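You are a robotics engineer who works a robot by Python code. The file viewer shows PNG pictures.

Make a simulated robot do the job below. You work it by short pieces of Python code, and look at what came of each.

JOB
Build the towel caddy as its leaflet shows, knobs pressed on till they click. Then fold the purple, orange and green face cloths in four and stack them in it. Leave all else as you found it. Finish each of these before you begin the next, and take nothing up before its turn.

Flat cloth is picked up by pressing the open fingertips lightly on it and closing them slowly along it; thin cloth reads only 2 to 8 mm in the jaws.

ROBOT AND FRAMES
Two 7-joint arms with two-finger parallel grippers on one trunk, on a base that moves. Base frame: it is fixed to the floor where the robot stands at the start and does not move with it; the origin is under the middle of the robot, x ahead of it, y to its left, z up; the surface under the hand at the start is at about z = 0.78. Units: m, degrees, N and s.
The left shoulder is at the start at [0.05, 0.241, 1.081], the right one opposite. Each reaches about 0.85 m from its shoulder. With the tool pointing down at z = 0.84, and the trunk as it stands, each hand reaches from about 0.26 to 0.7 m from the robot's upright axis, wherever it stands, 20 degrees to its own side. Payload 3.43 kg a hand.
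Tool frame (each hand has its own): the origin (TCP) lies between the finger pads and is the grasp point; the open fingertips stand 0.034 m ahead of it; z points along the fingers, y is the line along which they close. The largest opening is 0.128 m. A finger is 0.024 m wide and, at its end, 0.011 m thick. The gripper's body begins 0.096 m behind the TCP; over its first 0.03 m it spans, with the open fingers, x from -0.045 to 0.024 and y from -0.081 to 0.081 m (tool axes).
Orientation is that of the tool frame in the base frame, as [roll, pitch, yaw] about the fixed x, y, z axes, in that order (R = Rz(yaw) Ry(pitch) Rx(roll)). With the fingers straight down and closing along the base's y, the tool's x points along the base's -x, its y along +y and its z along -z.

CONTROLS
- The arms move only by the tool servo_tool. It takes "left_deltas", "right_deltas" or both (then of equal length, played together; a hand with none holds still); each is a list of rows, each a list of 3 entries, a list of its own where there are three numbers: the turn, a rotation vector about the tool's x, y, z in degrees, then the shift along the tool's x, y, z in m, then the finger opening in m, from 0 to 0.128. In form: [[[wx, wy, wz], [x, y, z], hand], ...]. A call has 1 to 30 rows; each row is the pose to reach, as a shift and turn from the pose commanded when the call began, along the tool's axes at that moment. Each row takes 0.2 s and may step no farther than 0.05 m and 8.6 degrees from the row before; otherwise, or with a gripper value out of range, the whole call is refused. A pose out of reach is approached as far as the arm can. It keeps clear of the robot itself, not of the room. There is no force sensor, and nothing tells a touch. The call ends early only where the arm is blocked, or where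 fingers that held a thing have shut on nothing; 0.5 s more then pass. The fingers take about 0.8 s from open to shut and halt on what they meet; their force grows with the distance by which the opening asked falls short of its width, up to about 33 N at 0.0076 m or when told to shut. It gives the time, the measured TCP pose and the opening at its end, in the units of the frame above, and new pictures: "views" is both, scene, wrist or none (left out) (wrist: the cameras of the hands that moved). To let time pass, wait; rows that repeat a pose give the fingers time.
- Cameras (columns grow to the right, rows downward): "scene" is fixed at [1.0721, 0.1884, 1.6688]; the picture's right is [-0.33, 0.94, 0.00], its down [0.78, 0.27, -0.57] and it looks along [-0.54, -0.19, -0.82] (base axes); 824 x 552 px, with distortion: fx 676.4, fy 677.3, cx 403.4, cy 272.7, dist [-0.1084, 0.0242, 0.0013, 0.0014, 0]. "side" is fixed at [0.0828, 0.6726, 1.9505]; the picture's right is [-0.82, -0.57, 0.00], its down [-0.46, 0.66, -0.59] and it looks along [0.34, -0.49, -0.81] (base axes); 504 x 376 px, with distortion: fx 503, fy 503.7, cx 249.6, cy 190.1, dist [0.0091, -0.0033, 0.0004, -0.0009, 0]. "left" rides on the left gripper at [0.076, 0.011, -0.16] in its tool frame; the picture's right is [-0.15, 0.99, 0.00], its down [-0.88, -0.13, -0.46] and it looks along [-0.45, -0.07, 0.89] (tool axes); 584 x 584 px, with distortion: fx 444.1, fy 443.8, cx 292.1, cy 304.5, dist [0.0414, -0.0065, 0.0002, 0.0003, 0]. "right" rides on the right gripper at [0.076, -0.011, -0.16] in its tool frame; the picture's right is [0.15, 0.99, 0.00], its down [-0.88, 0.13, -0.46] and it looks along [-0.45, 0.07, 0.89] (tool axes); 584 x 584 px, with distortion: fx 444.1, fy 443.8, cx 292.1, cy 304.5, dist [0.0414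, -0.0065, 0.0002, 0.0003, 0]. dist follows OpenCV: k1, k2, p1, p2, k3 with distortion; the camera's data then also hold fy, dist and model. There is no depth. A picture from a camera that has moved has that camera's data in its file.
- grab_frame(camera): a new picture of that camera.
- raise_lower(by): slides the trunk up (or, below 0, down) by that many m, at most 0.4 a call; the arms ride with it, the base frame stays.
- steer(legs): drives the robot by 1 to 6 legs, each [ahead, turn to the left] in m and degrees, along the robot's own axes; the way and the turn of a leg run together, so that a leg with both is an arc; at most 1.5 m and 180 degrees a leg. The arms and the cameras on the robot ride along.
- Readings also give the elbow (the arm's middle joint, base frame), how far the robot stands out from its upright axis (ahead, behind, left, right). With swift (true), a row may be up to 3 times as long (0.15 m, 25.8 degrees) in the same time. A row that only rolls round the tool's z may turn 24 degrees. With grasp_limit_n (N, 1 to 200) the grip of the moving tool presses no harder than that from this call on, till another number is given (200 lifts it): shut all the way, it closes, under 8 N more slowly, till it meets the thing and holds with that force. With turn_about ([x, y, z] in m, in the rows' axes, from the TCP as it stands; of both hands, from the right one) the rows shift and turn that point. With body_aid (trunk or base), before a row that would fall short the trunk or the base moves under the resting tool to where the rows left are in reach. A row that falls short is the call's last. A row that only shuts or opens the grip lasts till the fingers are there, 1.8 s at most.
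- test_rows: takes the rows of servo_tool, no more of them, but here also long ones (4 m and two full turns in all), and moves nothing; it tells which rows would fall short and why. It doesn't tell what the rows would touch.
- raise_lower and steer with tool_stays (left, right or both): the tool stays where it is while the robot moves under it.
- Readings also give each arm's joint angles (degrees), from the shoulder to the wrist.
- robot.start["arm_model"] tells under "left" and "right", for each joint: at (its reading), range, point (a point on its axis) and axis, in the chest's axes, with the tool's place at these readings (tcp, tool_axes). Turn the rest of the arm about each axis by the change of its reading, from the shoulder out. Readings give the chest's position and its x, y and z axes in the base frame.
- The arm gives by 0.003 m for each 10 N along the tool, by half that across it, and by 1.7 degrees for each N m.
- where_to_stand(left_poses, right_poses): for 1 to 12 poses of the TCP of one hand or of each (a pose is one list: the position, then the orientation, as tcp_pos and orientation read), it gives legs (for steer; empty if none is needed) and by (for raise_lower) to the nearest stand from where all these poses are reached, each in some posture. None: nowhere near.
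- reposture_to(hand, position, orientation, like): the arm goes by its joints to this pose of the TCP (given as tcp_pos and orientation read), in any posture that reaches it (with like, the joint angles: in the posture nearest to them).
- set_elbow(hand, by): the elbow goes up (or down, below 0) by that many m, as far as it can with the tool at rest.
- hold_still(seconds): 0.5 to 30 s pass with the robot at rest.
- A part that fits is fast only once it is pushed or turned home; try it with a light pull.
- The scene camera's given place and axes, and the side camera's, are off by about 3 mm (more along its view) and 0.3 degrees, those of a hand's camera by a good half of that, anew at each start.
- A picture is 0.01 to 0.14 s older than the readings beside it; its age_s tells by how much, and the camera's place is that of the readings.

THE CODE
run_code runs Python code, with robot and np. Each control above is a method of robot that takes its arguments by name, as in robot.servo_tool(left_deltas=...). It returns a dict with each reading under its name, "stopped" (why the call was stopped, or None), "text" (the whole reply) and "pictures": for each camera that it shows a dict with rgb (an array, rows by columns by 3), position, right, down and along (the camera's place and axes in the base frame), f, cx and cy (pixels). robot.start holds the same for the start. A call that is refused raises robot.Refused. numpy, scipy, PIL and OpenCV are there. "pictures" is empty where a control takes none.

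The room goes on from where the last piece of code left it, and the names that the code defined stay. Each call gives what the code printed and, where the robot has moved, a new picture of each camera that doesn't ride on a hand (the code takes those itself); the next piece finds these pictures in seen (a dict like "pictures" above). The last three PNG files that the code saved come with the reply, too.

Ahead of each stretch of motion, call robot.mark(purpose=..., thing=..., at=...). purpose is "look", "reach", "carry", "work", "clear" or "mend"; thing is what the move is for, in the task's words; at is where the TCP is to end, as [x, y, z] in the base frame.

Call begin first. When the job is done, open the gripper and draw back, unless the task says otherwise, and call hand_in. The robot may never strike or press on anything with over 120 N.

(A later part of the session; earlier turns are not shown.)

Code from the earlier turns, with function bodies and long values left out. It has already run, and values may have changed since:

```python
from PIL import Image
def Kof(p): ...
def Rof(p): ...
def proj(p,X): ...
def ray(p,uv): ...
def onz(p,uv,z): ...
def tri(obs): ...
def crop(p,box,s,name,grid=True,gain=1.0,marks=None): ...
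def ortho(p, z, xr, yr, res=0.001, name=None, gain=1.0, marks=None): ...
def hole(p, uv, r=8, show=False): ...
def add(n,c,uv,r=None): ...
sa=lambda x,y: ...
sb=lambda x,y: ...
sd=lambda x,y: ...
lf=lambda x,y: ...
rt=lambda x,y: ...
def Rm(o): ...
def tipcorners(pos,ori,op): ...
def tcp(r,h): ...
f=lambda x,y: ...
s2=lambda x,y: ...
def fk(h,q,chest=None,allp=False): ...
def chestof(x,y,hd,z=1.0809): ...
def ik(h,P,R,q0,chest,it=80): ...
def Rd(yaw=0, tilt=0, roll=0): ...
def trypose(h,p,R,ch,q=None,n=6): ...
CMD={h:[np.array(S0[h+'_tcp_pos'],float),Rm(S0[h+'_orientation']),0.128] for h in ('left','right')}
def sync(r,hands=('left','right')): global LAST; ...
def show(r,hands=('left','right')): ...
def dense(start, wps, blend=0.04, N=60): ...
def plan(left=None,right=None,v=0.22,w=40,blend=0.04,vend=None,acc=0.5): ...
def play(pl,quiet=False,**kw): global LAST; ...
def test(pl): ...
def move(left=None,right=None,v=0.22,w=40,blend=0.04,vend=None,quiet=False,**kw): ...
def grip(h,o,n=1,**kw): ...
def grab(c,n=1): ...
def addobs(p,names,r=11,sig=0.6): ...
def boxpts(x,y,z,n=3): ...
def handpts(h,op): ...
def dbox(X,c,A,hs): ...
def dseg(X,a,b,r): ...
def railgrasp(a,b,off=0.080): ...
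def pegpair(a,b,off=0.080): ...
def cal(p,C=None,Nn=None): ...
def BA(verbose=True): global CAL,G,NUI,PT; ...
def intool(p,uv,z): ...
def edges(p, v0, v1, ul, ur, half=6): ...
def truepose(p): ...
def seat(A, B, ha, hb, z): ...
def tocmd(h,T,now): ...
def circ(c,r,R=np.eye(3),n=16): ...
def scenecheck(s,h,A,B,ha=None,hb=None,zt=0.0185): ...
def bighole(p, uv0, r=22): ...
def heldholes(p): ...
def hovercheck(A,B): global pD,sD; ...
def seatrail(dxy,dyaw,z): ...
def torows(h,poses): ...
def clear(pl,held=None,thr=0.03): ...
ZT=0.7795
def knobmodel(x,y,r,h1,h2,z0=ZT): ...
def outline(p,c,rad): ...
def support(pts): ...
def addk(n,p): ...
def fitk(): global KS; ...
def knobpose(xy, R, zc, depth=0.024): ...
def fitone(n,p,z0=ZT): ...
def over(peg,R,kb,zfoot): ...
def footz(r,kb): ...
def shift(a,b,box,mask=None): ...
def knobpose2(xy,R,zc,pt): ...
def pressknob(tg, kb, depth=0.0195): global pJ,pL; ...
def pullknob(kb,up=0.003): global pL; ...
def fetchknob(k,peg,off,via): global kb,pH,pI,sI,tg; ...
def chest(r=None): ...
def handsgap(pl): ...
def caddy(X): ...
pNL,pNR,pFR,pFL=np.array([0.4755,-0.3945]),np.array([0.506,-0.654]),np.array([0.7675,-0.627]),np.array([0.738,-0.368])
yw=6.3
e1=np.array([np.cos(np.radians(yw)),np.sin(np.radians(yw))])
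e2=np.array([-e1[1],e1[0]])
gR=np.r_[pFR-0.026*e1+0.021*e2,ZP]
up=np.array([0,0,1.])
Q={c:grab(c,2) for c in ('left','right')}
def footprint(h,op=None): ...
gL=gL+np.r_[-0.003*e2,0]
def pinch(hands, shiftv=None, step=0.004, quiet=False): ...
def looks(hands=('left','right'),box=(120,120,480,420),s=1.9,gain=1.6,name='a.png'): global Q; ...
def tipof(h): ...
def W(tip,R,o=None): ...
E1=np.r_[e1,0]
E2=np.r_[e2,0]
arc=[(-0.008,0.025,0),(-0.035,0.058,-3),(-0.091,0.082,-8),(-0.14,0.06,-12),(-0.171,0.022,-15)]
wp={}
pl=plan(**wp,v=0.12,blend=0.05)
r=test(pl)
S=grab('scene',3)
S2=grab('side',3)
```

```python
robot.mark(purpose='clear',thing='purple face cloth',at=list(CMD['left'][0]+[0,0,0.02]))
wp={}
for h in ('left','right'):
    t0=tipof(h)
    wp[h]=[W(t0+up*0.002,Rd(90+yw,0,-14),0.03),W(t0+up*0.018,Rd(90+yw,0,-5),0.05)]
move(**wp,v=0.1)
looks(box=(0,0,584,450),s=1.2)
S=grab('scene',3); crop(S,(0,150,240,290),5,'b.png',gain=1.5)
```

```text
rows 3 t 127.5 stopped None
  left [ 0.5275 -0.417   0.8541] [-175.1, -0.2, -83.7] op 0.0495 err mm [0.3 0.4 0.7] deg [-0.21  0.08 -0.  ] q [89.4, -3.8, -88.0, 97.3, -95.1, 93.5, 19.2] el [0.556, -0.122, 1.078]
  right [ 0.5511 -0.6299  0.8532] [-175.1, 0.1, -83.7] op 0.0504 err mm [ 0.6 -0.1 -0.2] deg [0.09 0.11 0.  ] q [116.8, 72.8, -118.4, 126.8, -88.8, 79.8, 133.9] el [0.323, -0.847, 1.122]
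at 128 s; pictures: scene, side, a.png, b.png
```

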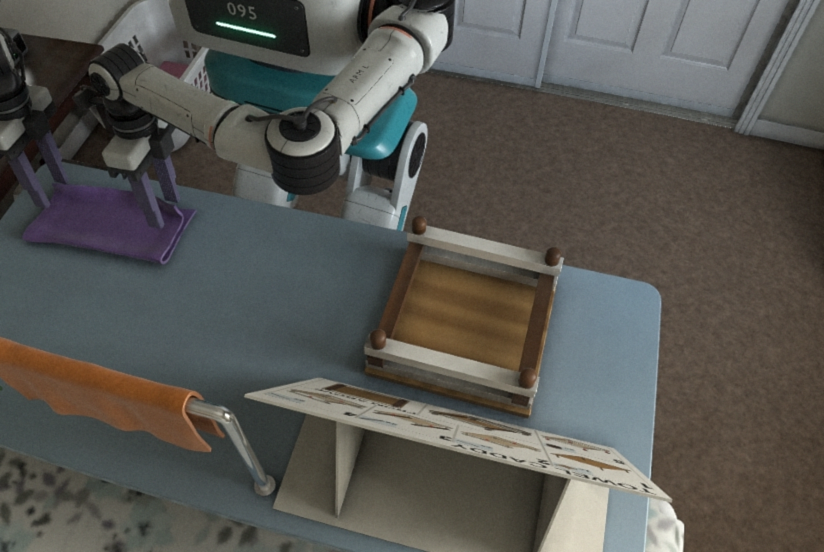

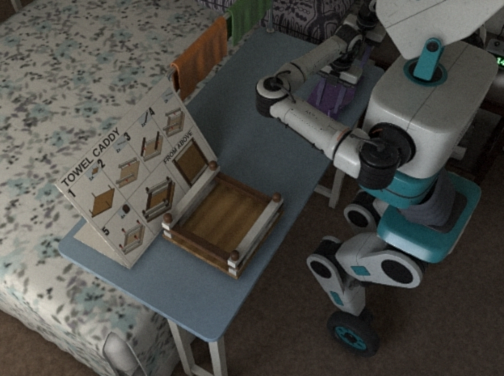

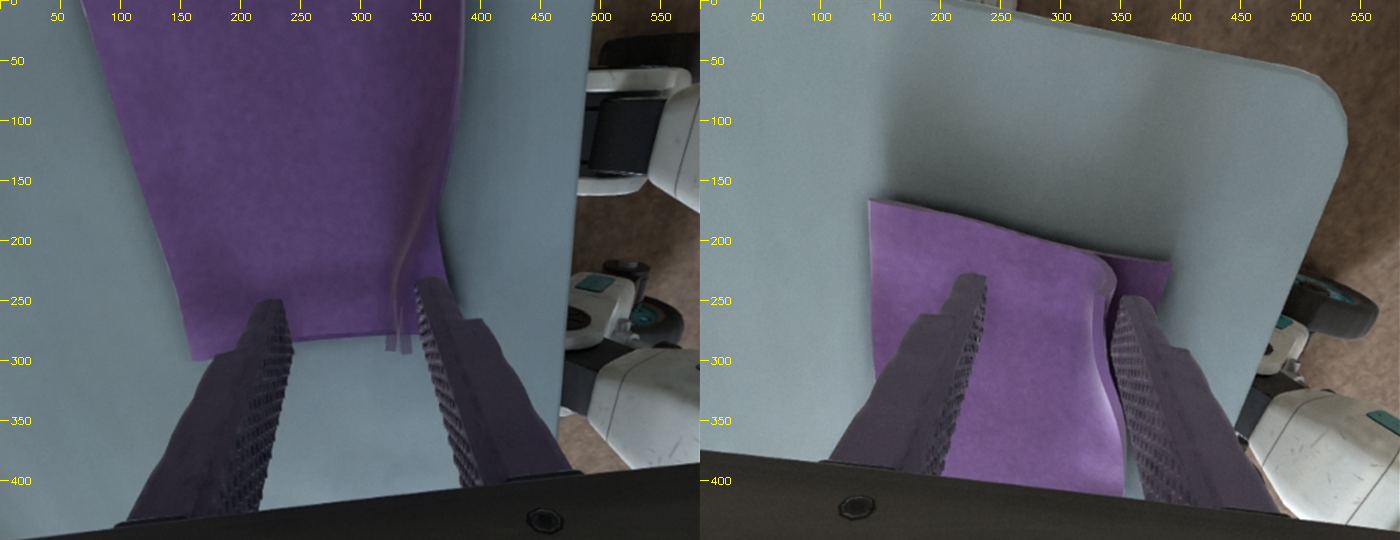

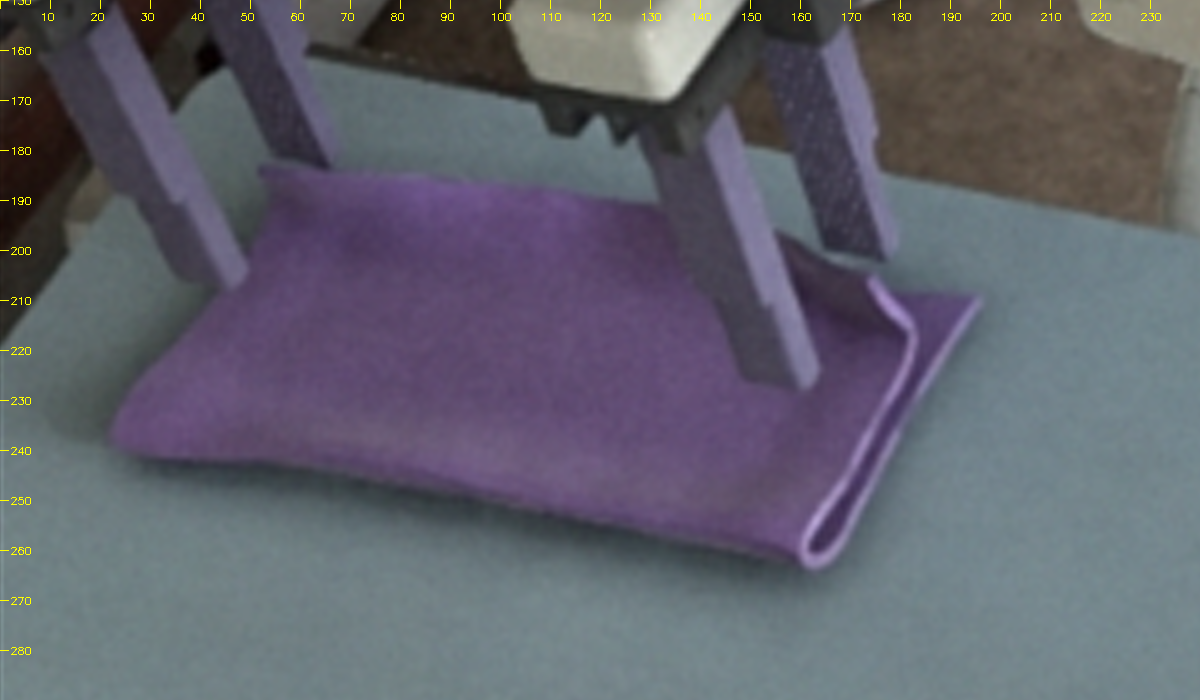

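```python
looks(box=(0,0,584,450),s=1.2)
S=grab('scene',3); crop(S,(0,150,240,290),5,'b.png',gain=1.5)
c=ortho(cal(S),0.789,(0.43,0.68),(-0.70,-0.35),0.0004,'c.png',gain=1.5)
```

```text
at 128 s; pictures: a.png, b.png, c.png
```

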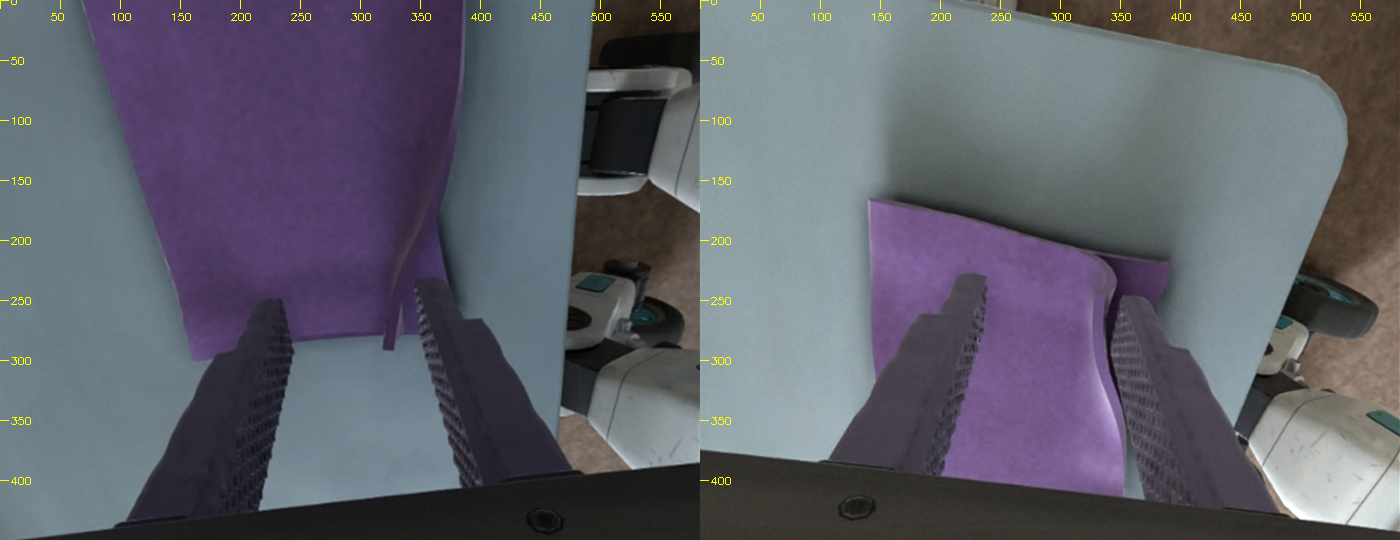

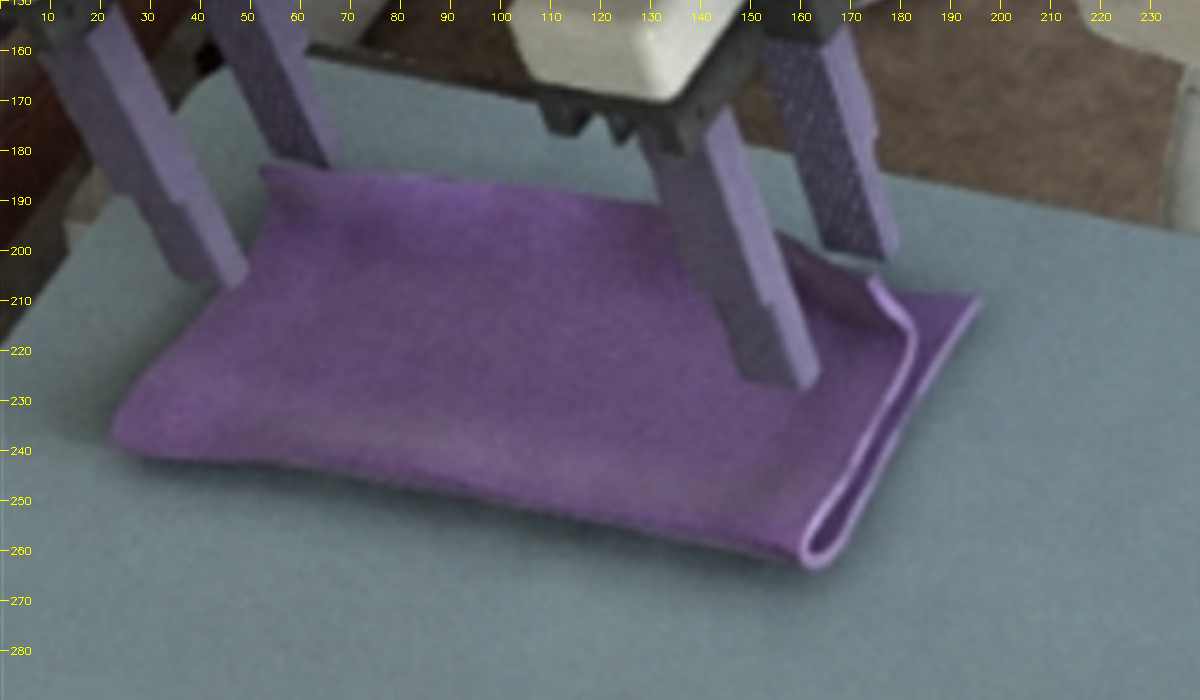

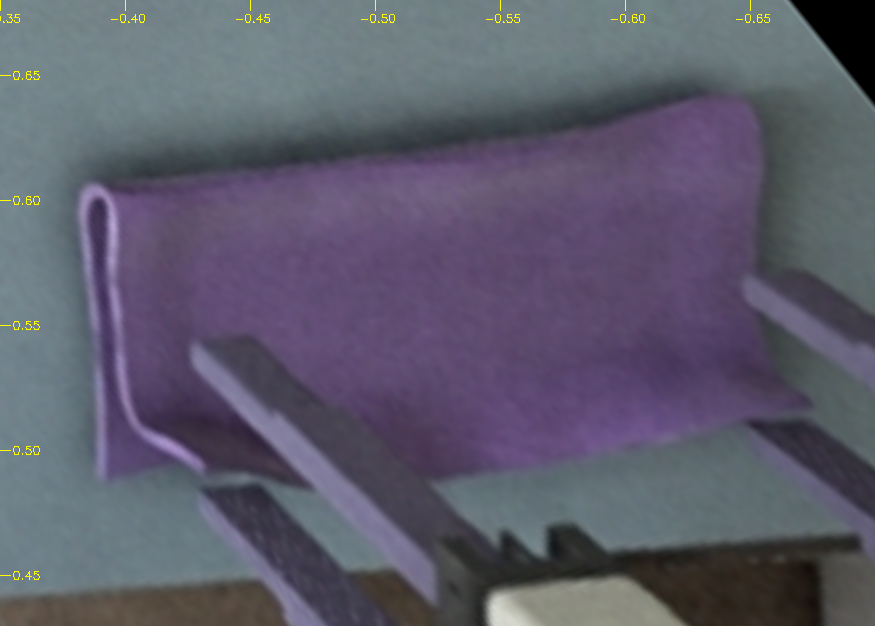

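```python
R2=Rd(180+yw)
gm=np.array([0.551,-0.413,0.0])
l0=CMD['left'][0].copy(); r0=CMD['right'][0].copy()
L=[(l0+[0.01,0.04,0.035],Rd(102),None),((0.58,-0.24,0.92),Rd(145),None),((0.60,-0.17,0.92),Rd(180+yw),0.05)]
Rr=[(r0+[0.005,0.0,0.025],Rd(101),None),((0.56,-0.53,0.89),Rd(143),None),((gm[0],gm[1],0.87),R2,0.044)]
pl=plan(left=L,right=Rr,v=0.2,w=42,blend=0.05); clear(pl); assert handsgap(pl)>0.03
r=test(pl); assert 'every row' in r['text']
robot.mark(purpose='reach',thing='purple face cloth',at=[gm[0],gm[1],0.82])
play(pl)
Q={c:grab(c,2) for c in ('left','right')}
crop(cal(Q['right']),(0,0,584,450),2,'a.png',gain=1.5,marks=proj(cal(Q['right']),footprint('right')+[0,0,0.006]))
S=grab('scene',3); crop(S,(0,150,240,290),5,'b.png',gain=1.5)
c=ortho(cal(Q['right']),0.788,(0.43,0.68),(-0.70,-0.33),0.0004,'c.png',gain=1.5)
```

```text
left clearances {}
right clearances {}
gap between hands (0.066, 0)
rows 13 every row is in reach
rows 13 t 130.9 stopped None
  left [ 0.6006 -0.1695  0.9203] [179.8, 0.1, 6.3] op 0.0495 err mm [0.6 0.5 0.3] deg [-0.21  0.08  0.  ] q [93.0, 41.0, -79.4, 112.4, -82.8, 100.5, 80.7] el [0.502, 0.109, 1.098]
  right [ 0.5508 -0.4127  0.8699] [-179.9, -0.1, 6.3] op 0.0453 err mm [-0.2  0.3 -0.1] deg [ 0.11 -0.09  0.  ] q [108.7, 30.4, -105.1, 118.2, -78.3, 77.7, 76.1] el [0.492, -0.702, 1.165]
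at 131 s; pictures: scene, side, a.png, b.png, c.png
```

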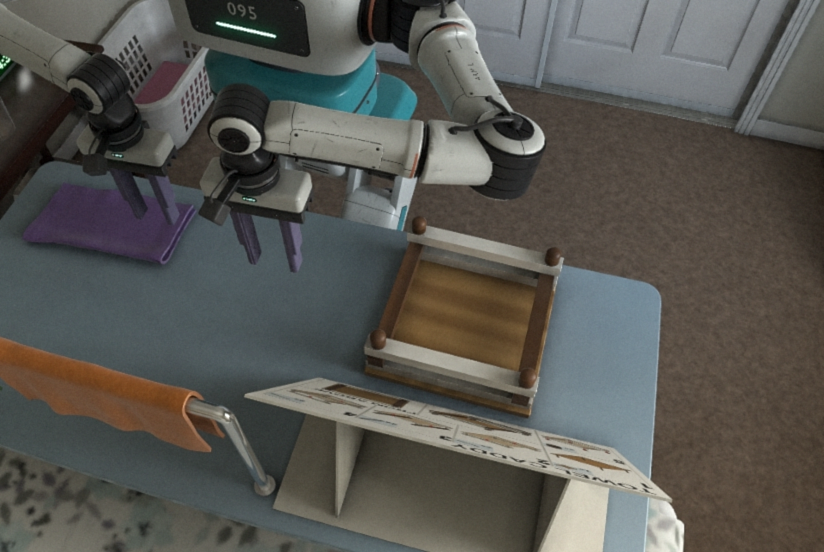

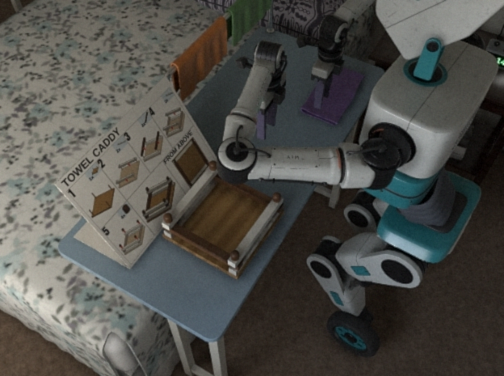

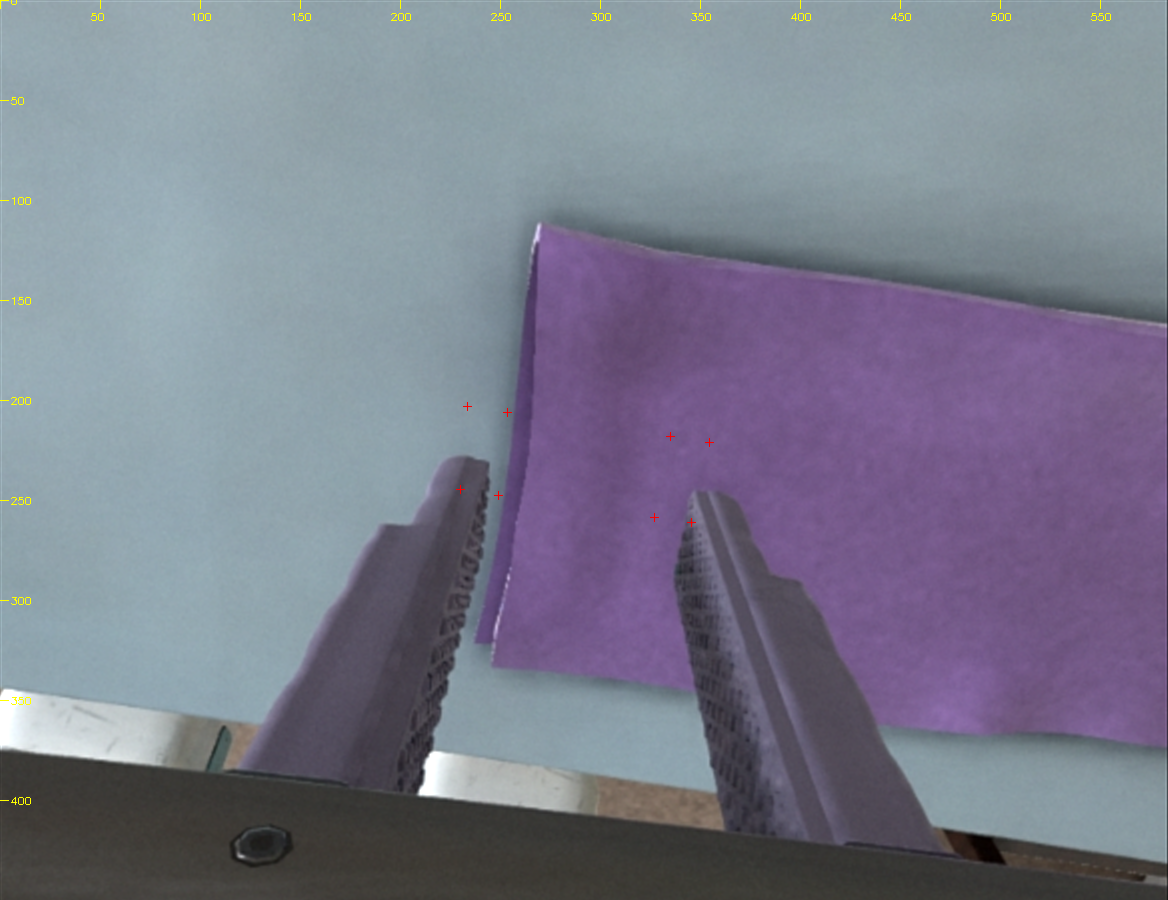

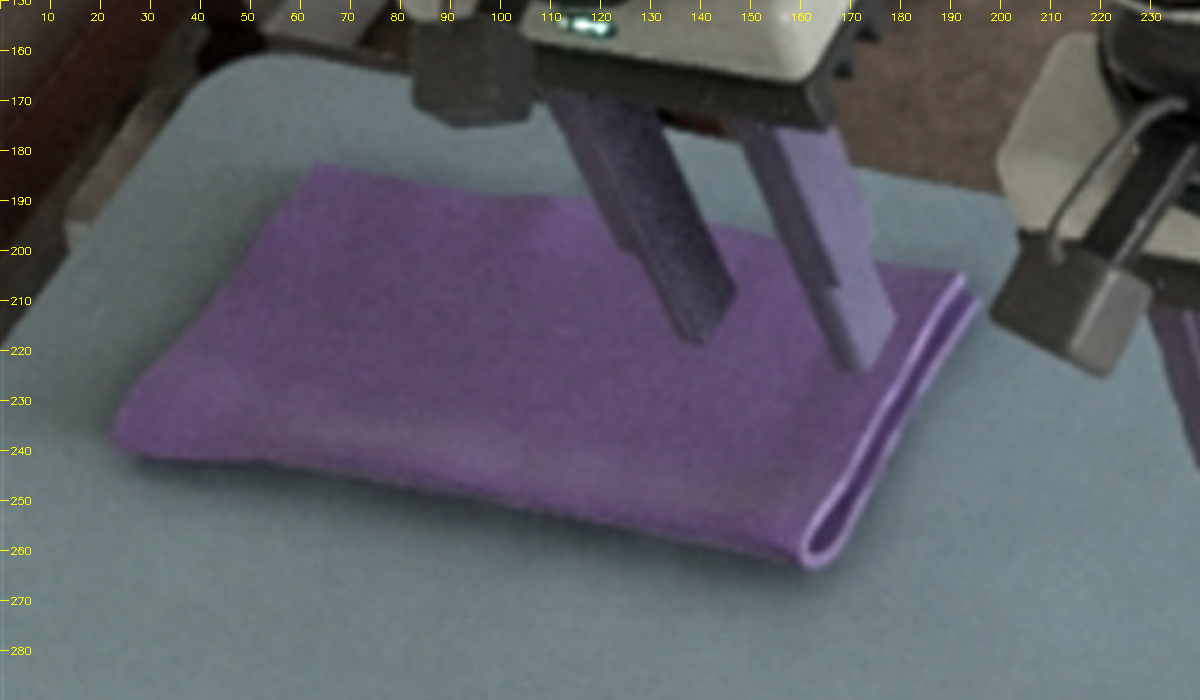

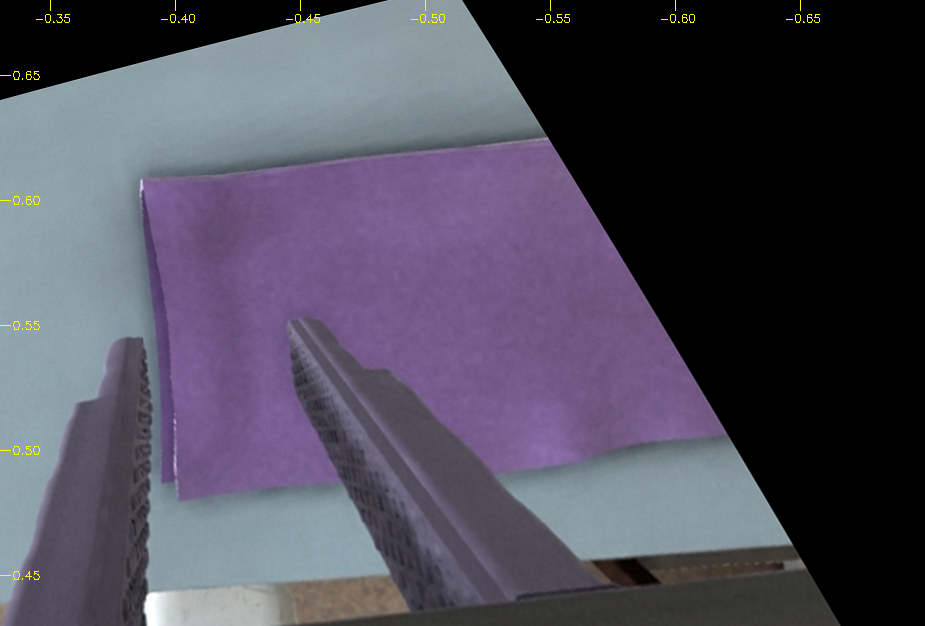

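```python
gm=np.array([0.5485,-0.4262,0.8195])
move(right=[(gm+0.015*up,R2,0.042),(gm,None,None)],v=[0.12,0.03],blend=0.005)
pinch(('right',),-E2,step=0.005)
looks(('right',),box=(100,80,500,420),s=3)
S=grab('scene',3); crop(S,(90,170,220,290),8,'b.png',gain=1.6)
Q2=grab('left',2); crop(Q2,(284,0,584,450),2.5,'c.png',gain=1.6)
```

```text
rows 5 t 132.2 stopped None
  right [ 0.5483 -0.4264  0.8212] [-179.9, 0.0, 6.3] op 0.0423 err mm [-0.2 -0.2  1.7] deg [ 0.1   0.01 -0.  ] q [103.6, 32.2, -109.5, 119.8, -85.8, 73.7, 76.8] el [0.494, -0.711, 1.139]
rows 9 t 134.9 stopped None
  right [ 0.551  -0.4425  0.8214] [-179.7, -0.3, 6.4] op 0.0042 err mm [0.5 1.6 1.9] deg [ 0.33 -0.26  0.1 ] q [104.6, 35.2, -110.9, 120.7, -86.0, 73.1, 74.4] el [0.484, -0.725, 1.141]
at 135 s; pictures: scene, side, a.png, b.png, c.png
```

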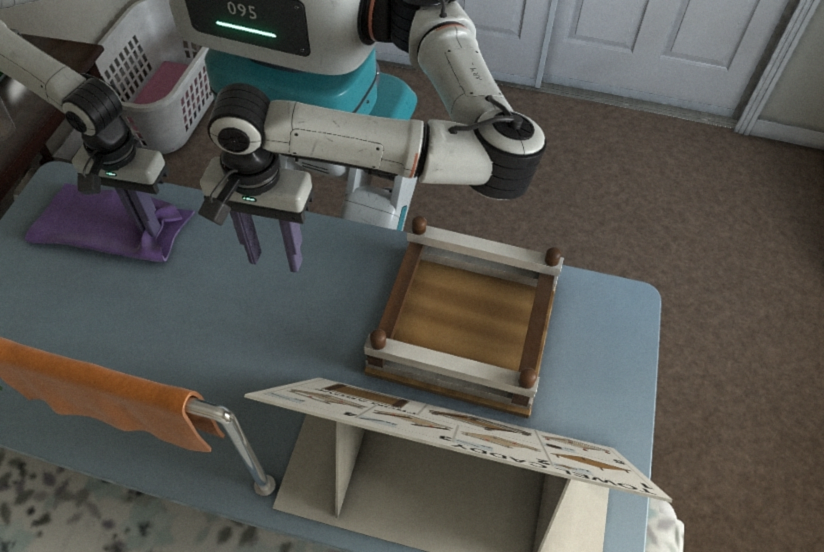

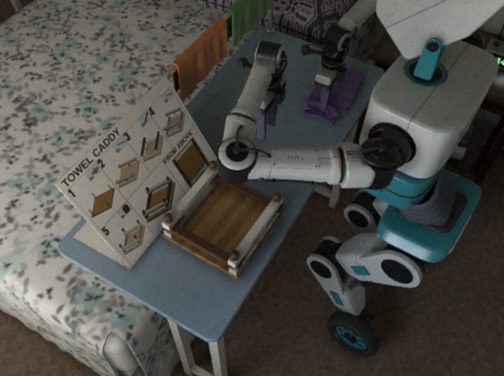

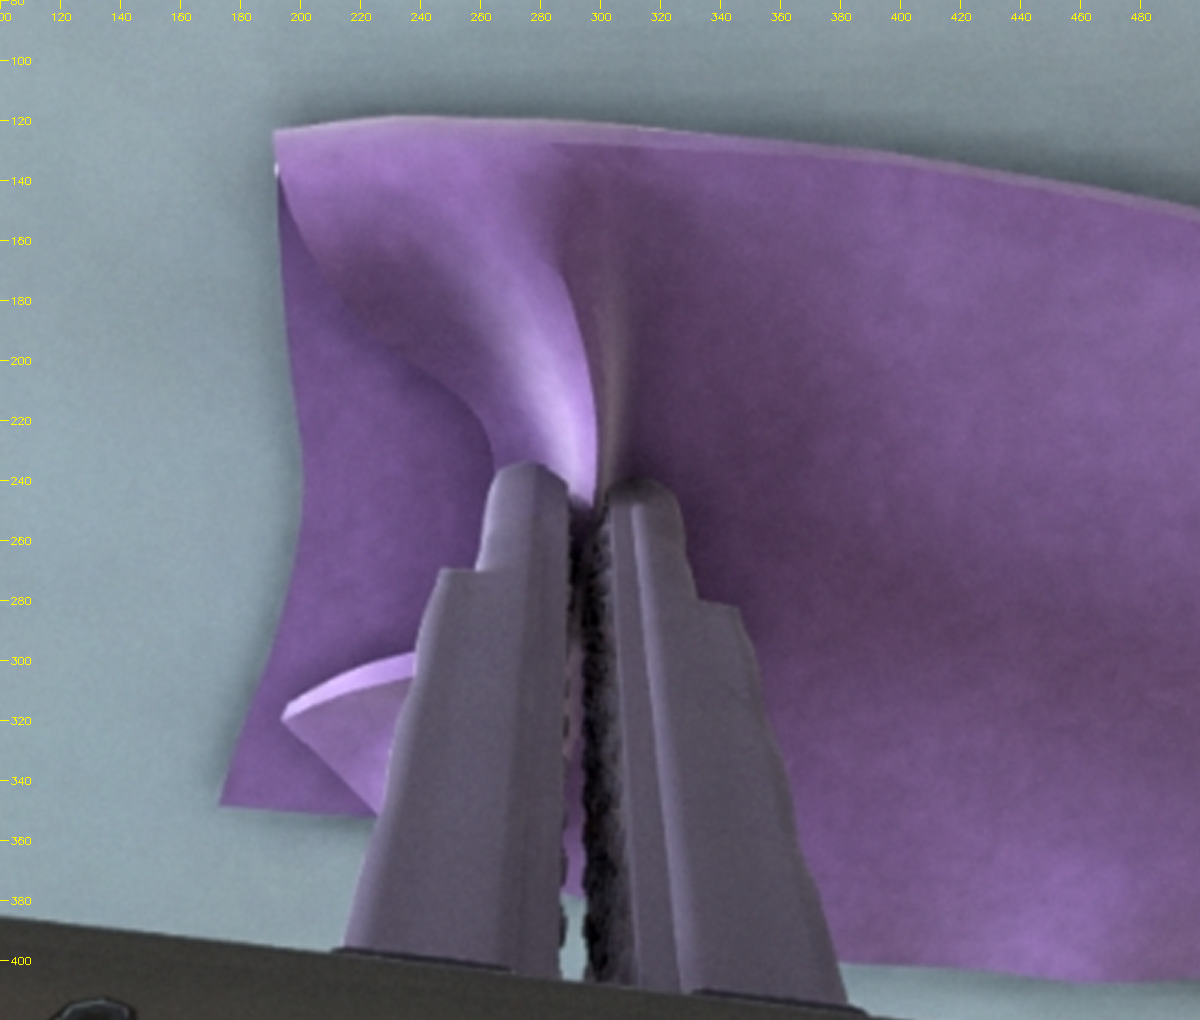

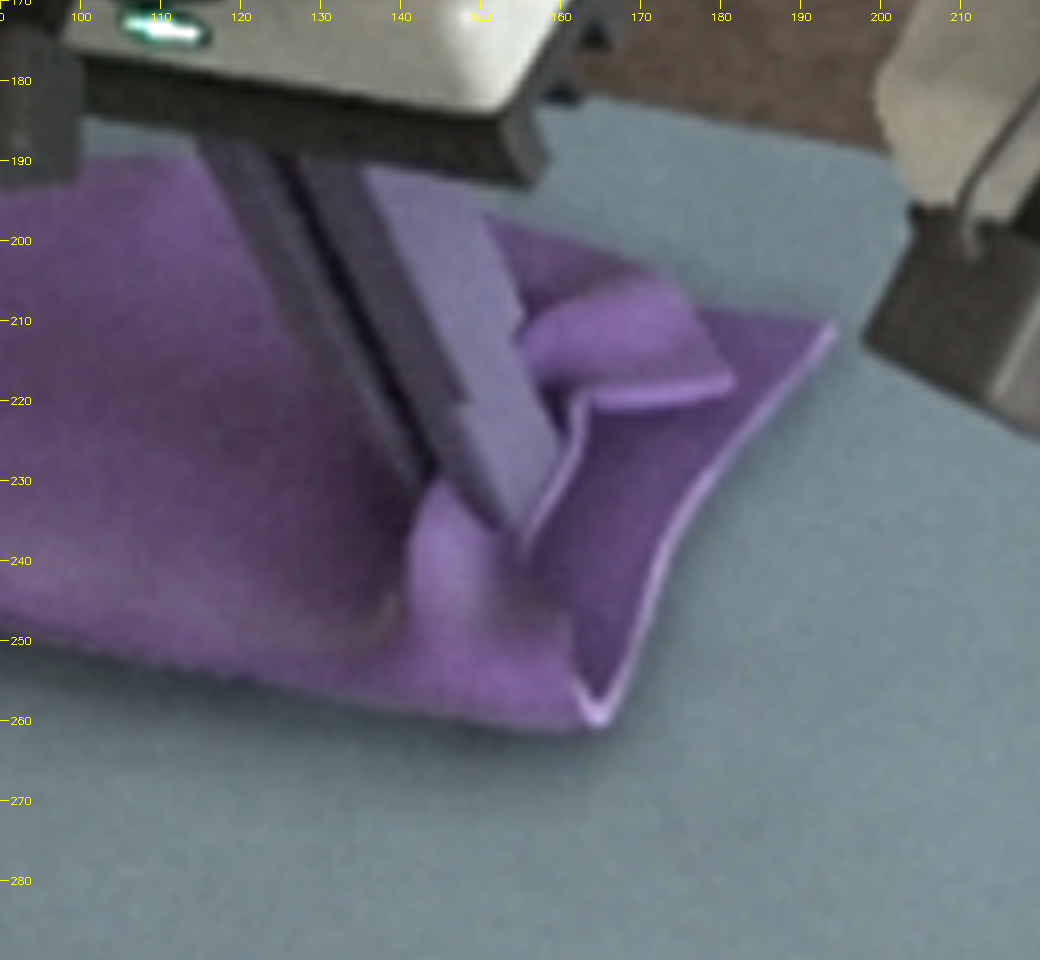

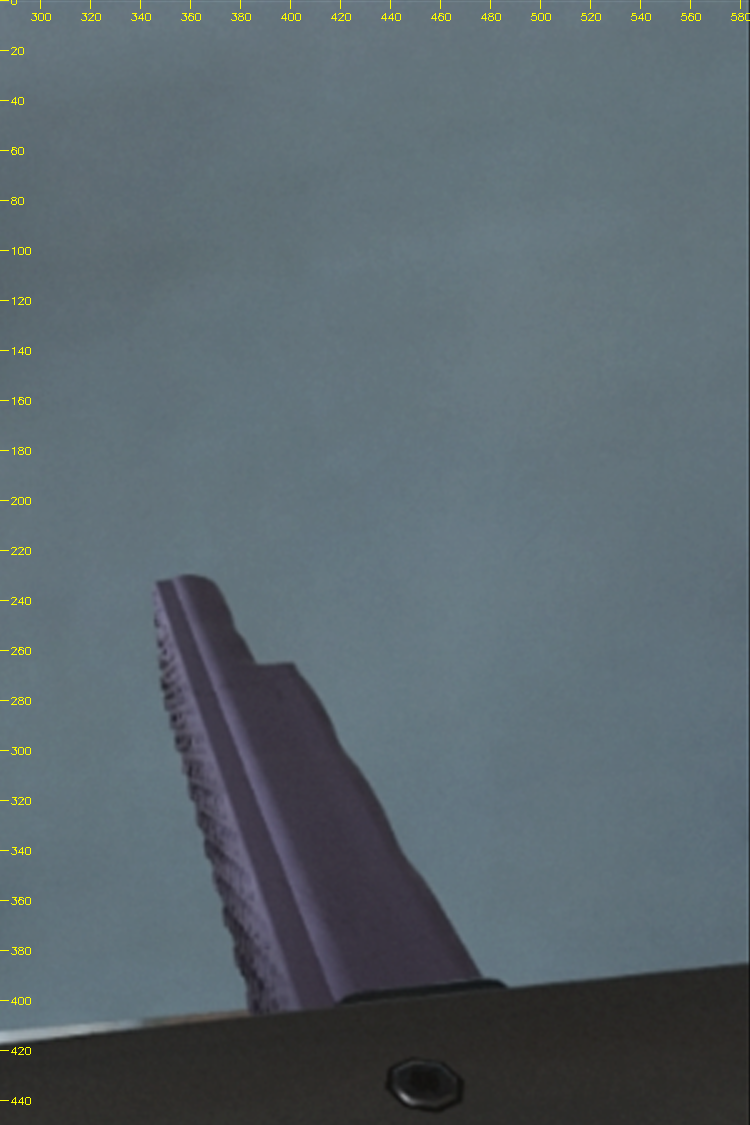

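```python
robot.mark(purpose='mend',thing='purple face cloth',at=[0.547,-0.41,0.82])
p0=CMD['right'][0].copy()
ops=[0.014,0.022,0.030,0.037,0.043]
play({'right':[(p0+E2*(o-0.006)/2+up*0.001,R2,o) for o in ops]},quiet=True)
def scoop(A,yaw,sgn,o,H,press=0.0015,phimax=20):
    # A: xy of the inner finger's face; H: thickness under it; sgn +1: the outer finger is the tool's -y one
    phi=min(phimax,np.degrees(np.arcsin(min(0.9,H/(o+0.011))))); R=Rd(yaw,0,sgn*phi); out=-sgn*R[:,1]
    hz=(o+0.011)*np.sin(np.radians(phi))
    tip=np.r_[A[:2],ZT+0.0003+hz-press]+out*o/2
    return tip-R[:,2]*0.0337,R,o
A=np.array([0.5495,-0.437]); O0=0.050
p,R,o=scoop(A,180+yw,1,O0,0.0085); print(p,R[:,2],-R[:,1])
pl=plan(right=[(CMD['right'][0]+up*0.008,None,None),(p+up*0.014,R,O0)],v=0.08,blend=0.004); assert handsgap(pl)>0.02
play(pl)
q=cal(grab('right',2)); crop(q,(100,80,500,420),3,'a.png',gain=1.6,marks=proj(q,footprint('right')+[0,0,0.002]))
S=grab('scene',3); crop(S,(90,170,220,290),8,'b.png',gain=1.6)
print(handsgap({'right':[scoop(A,180+yw,1,o,0.0085) for o in (0.05,0.03,0.012)]}))
```

```text
[ 0.5463 -0.4077  0.8167] [ 0.0153 -0.1385 -0.9902] [-0.1087  0.9843 -0.1393]
gap between hands (0.056, 1)
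rows 2 t 137.2 stopped None
  right [ 0.5462 -0.4075  0.831 ] [171.8, -0.2, 6.4] op 0.0498 err mm [-0.1  0.2  0.3] deg [-0.17 -0.22  0.1 ] q [106.1, 21.6, -109.7, 116.0, -83.4, 79.6, 82.6] el [0.515, -0.659, 1.157]
gap between hands (0.03, 2)
0.03
at 137 s; pictures: scene, side, a.png, b.png
```

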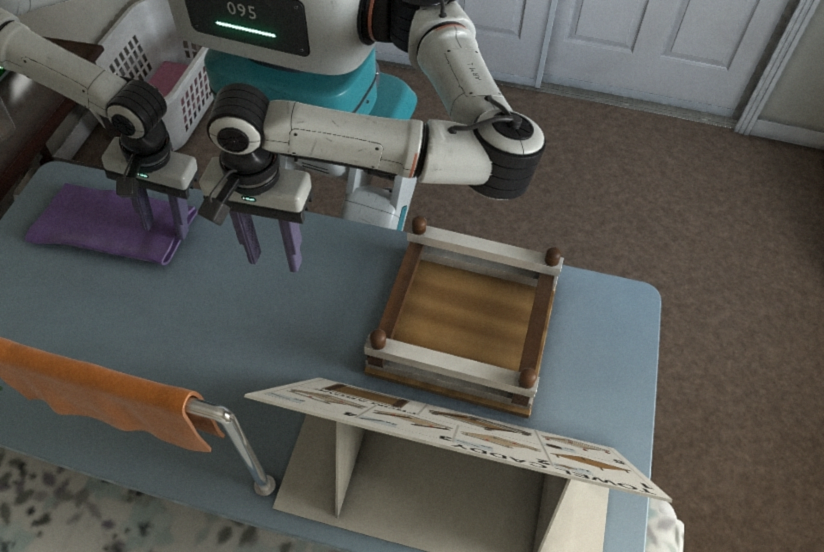

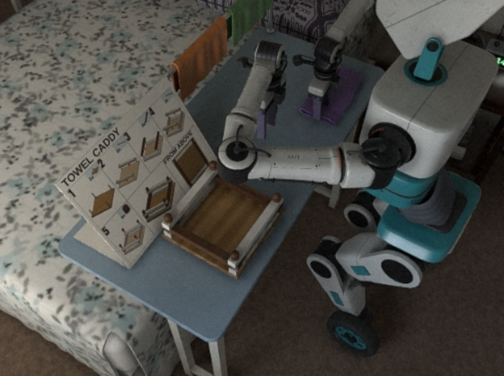

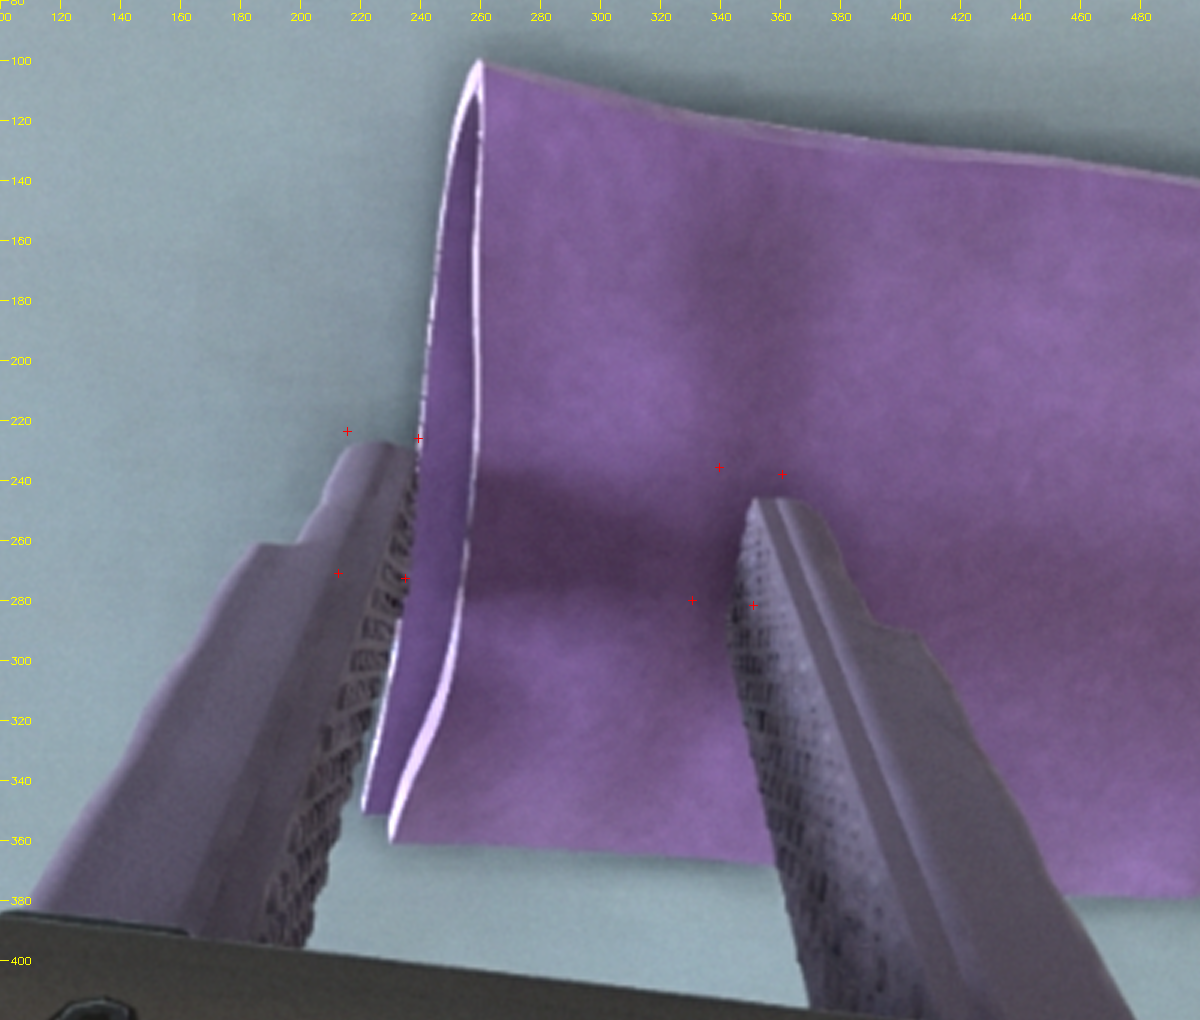

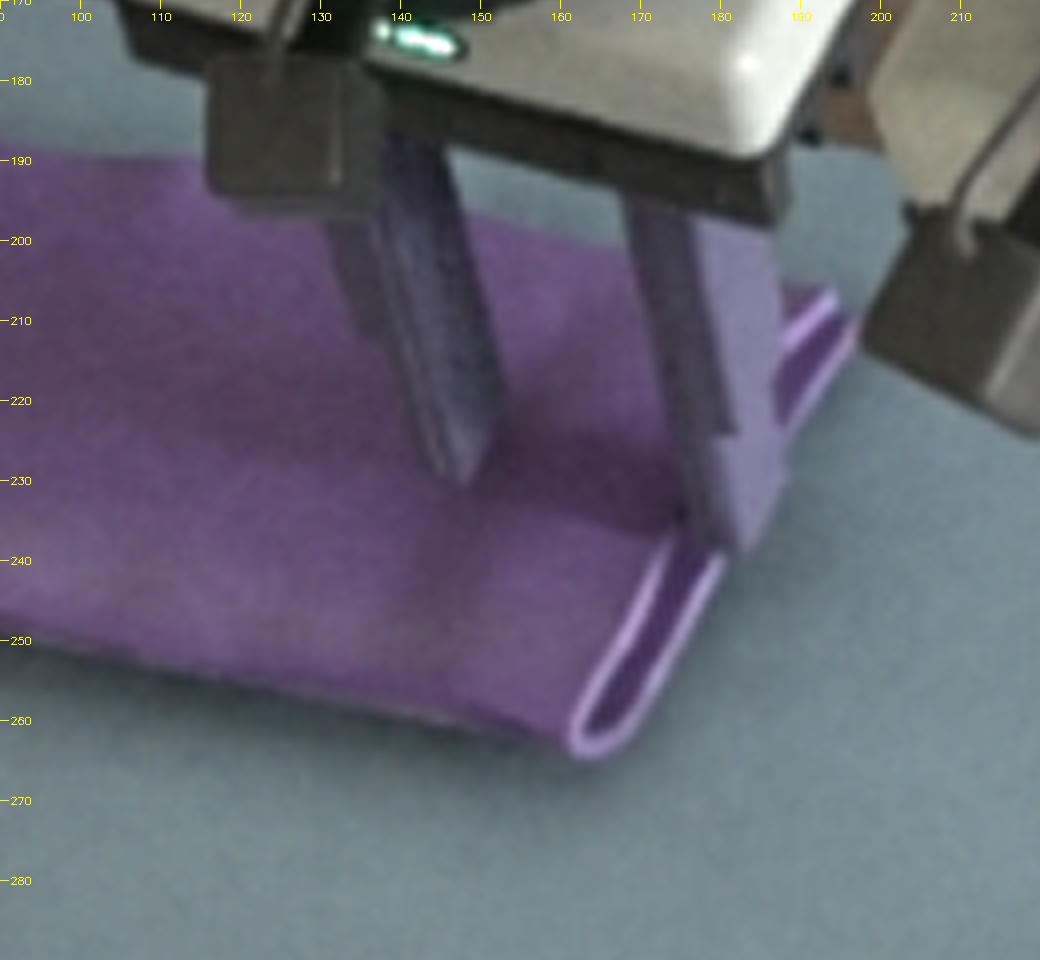

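```python
A=np.array([0.549,-0.432])
p,R,o=scoop(A,180+yw,1,O0,0.0085)
move(right=[(p+up*0.009,R,O0),(p,None,None)],v=[0.05,0.03],blend=0.003)
looks(('right',),box=(140,120,440,380),s=2.2,name='c.png')
ops=[0.045,0.04,0.035,0.03,0.025,0.02,0.015,0.010,0.004,0.0]
play({'right':[scoop(A,180+yw,1,max(o,0.012),0.0085)[:2]+(o,) for o in ops]})
looks(('right',),box=(100,80,500,420),s=3)
S=grab('scene',3); crop(S,(90,170,220,290),8,'b.png',gain=1.6)
```

```text
rows 3 t 138.0 stopped None
  right [ 0.5463 -0.4024  0.819 ] [171.9, -0.2, 6.4] op 0.0495 err mm [0.5 0.3 2.3] deg [-0.07 -0.21  0.1 ] q [104.6, 20.3, -110.4, 115.2, -84.9, 78.6, 83.3] el [0.519, -0.653, 1.15]
rows 10 t 145.4 stopped None
  right [ 0.5471 -0.4131  0.8175] [160.2, 0.0, 6.6] op 0.0075 err mm [-0.   1.8  1.7] deg [0.2  0.02 0.3 ] q [105.5, 12.3, -113.1, 111.1, -83.5, 86.2, 85.9] el [0.529, -0.611, 1.157]
at 145 s; pictures: scene, side, c.png, a.png, b.png
```

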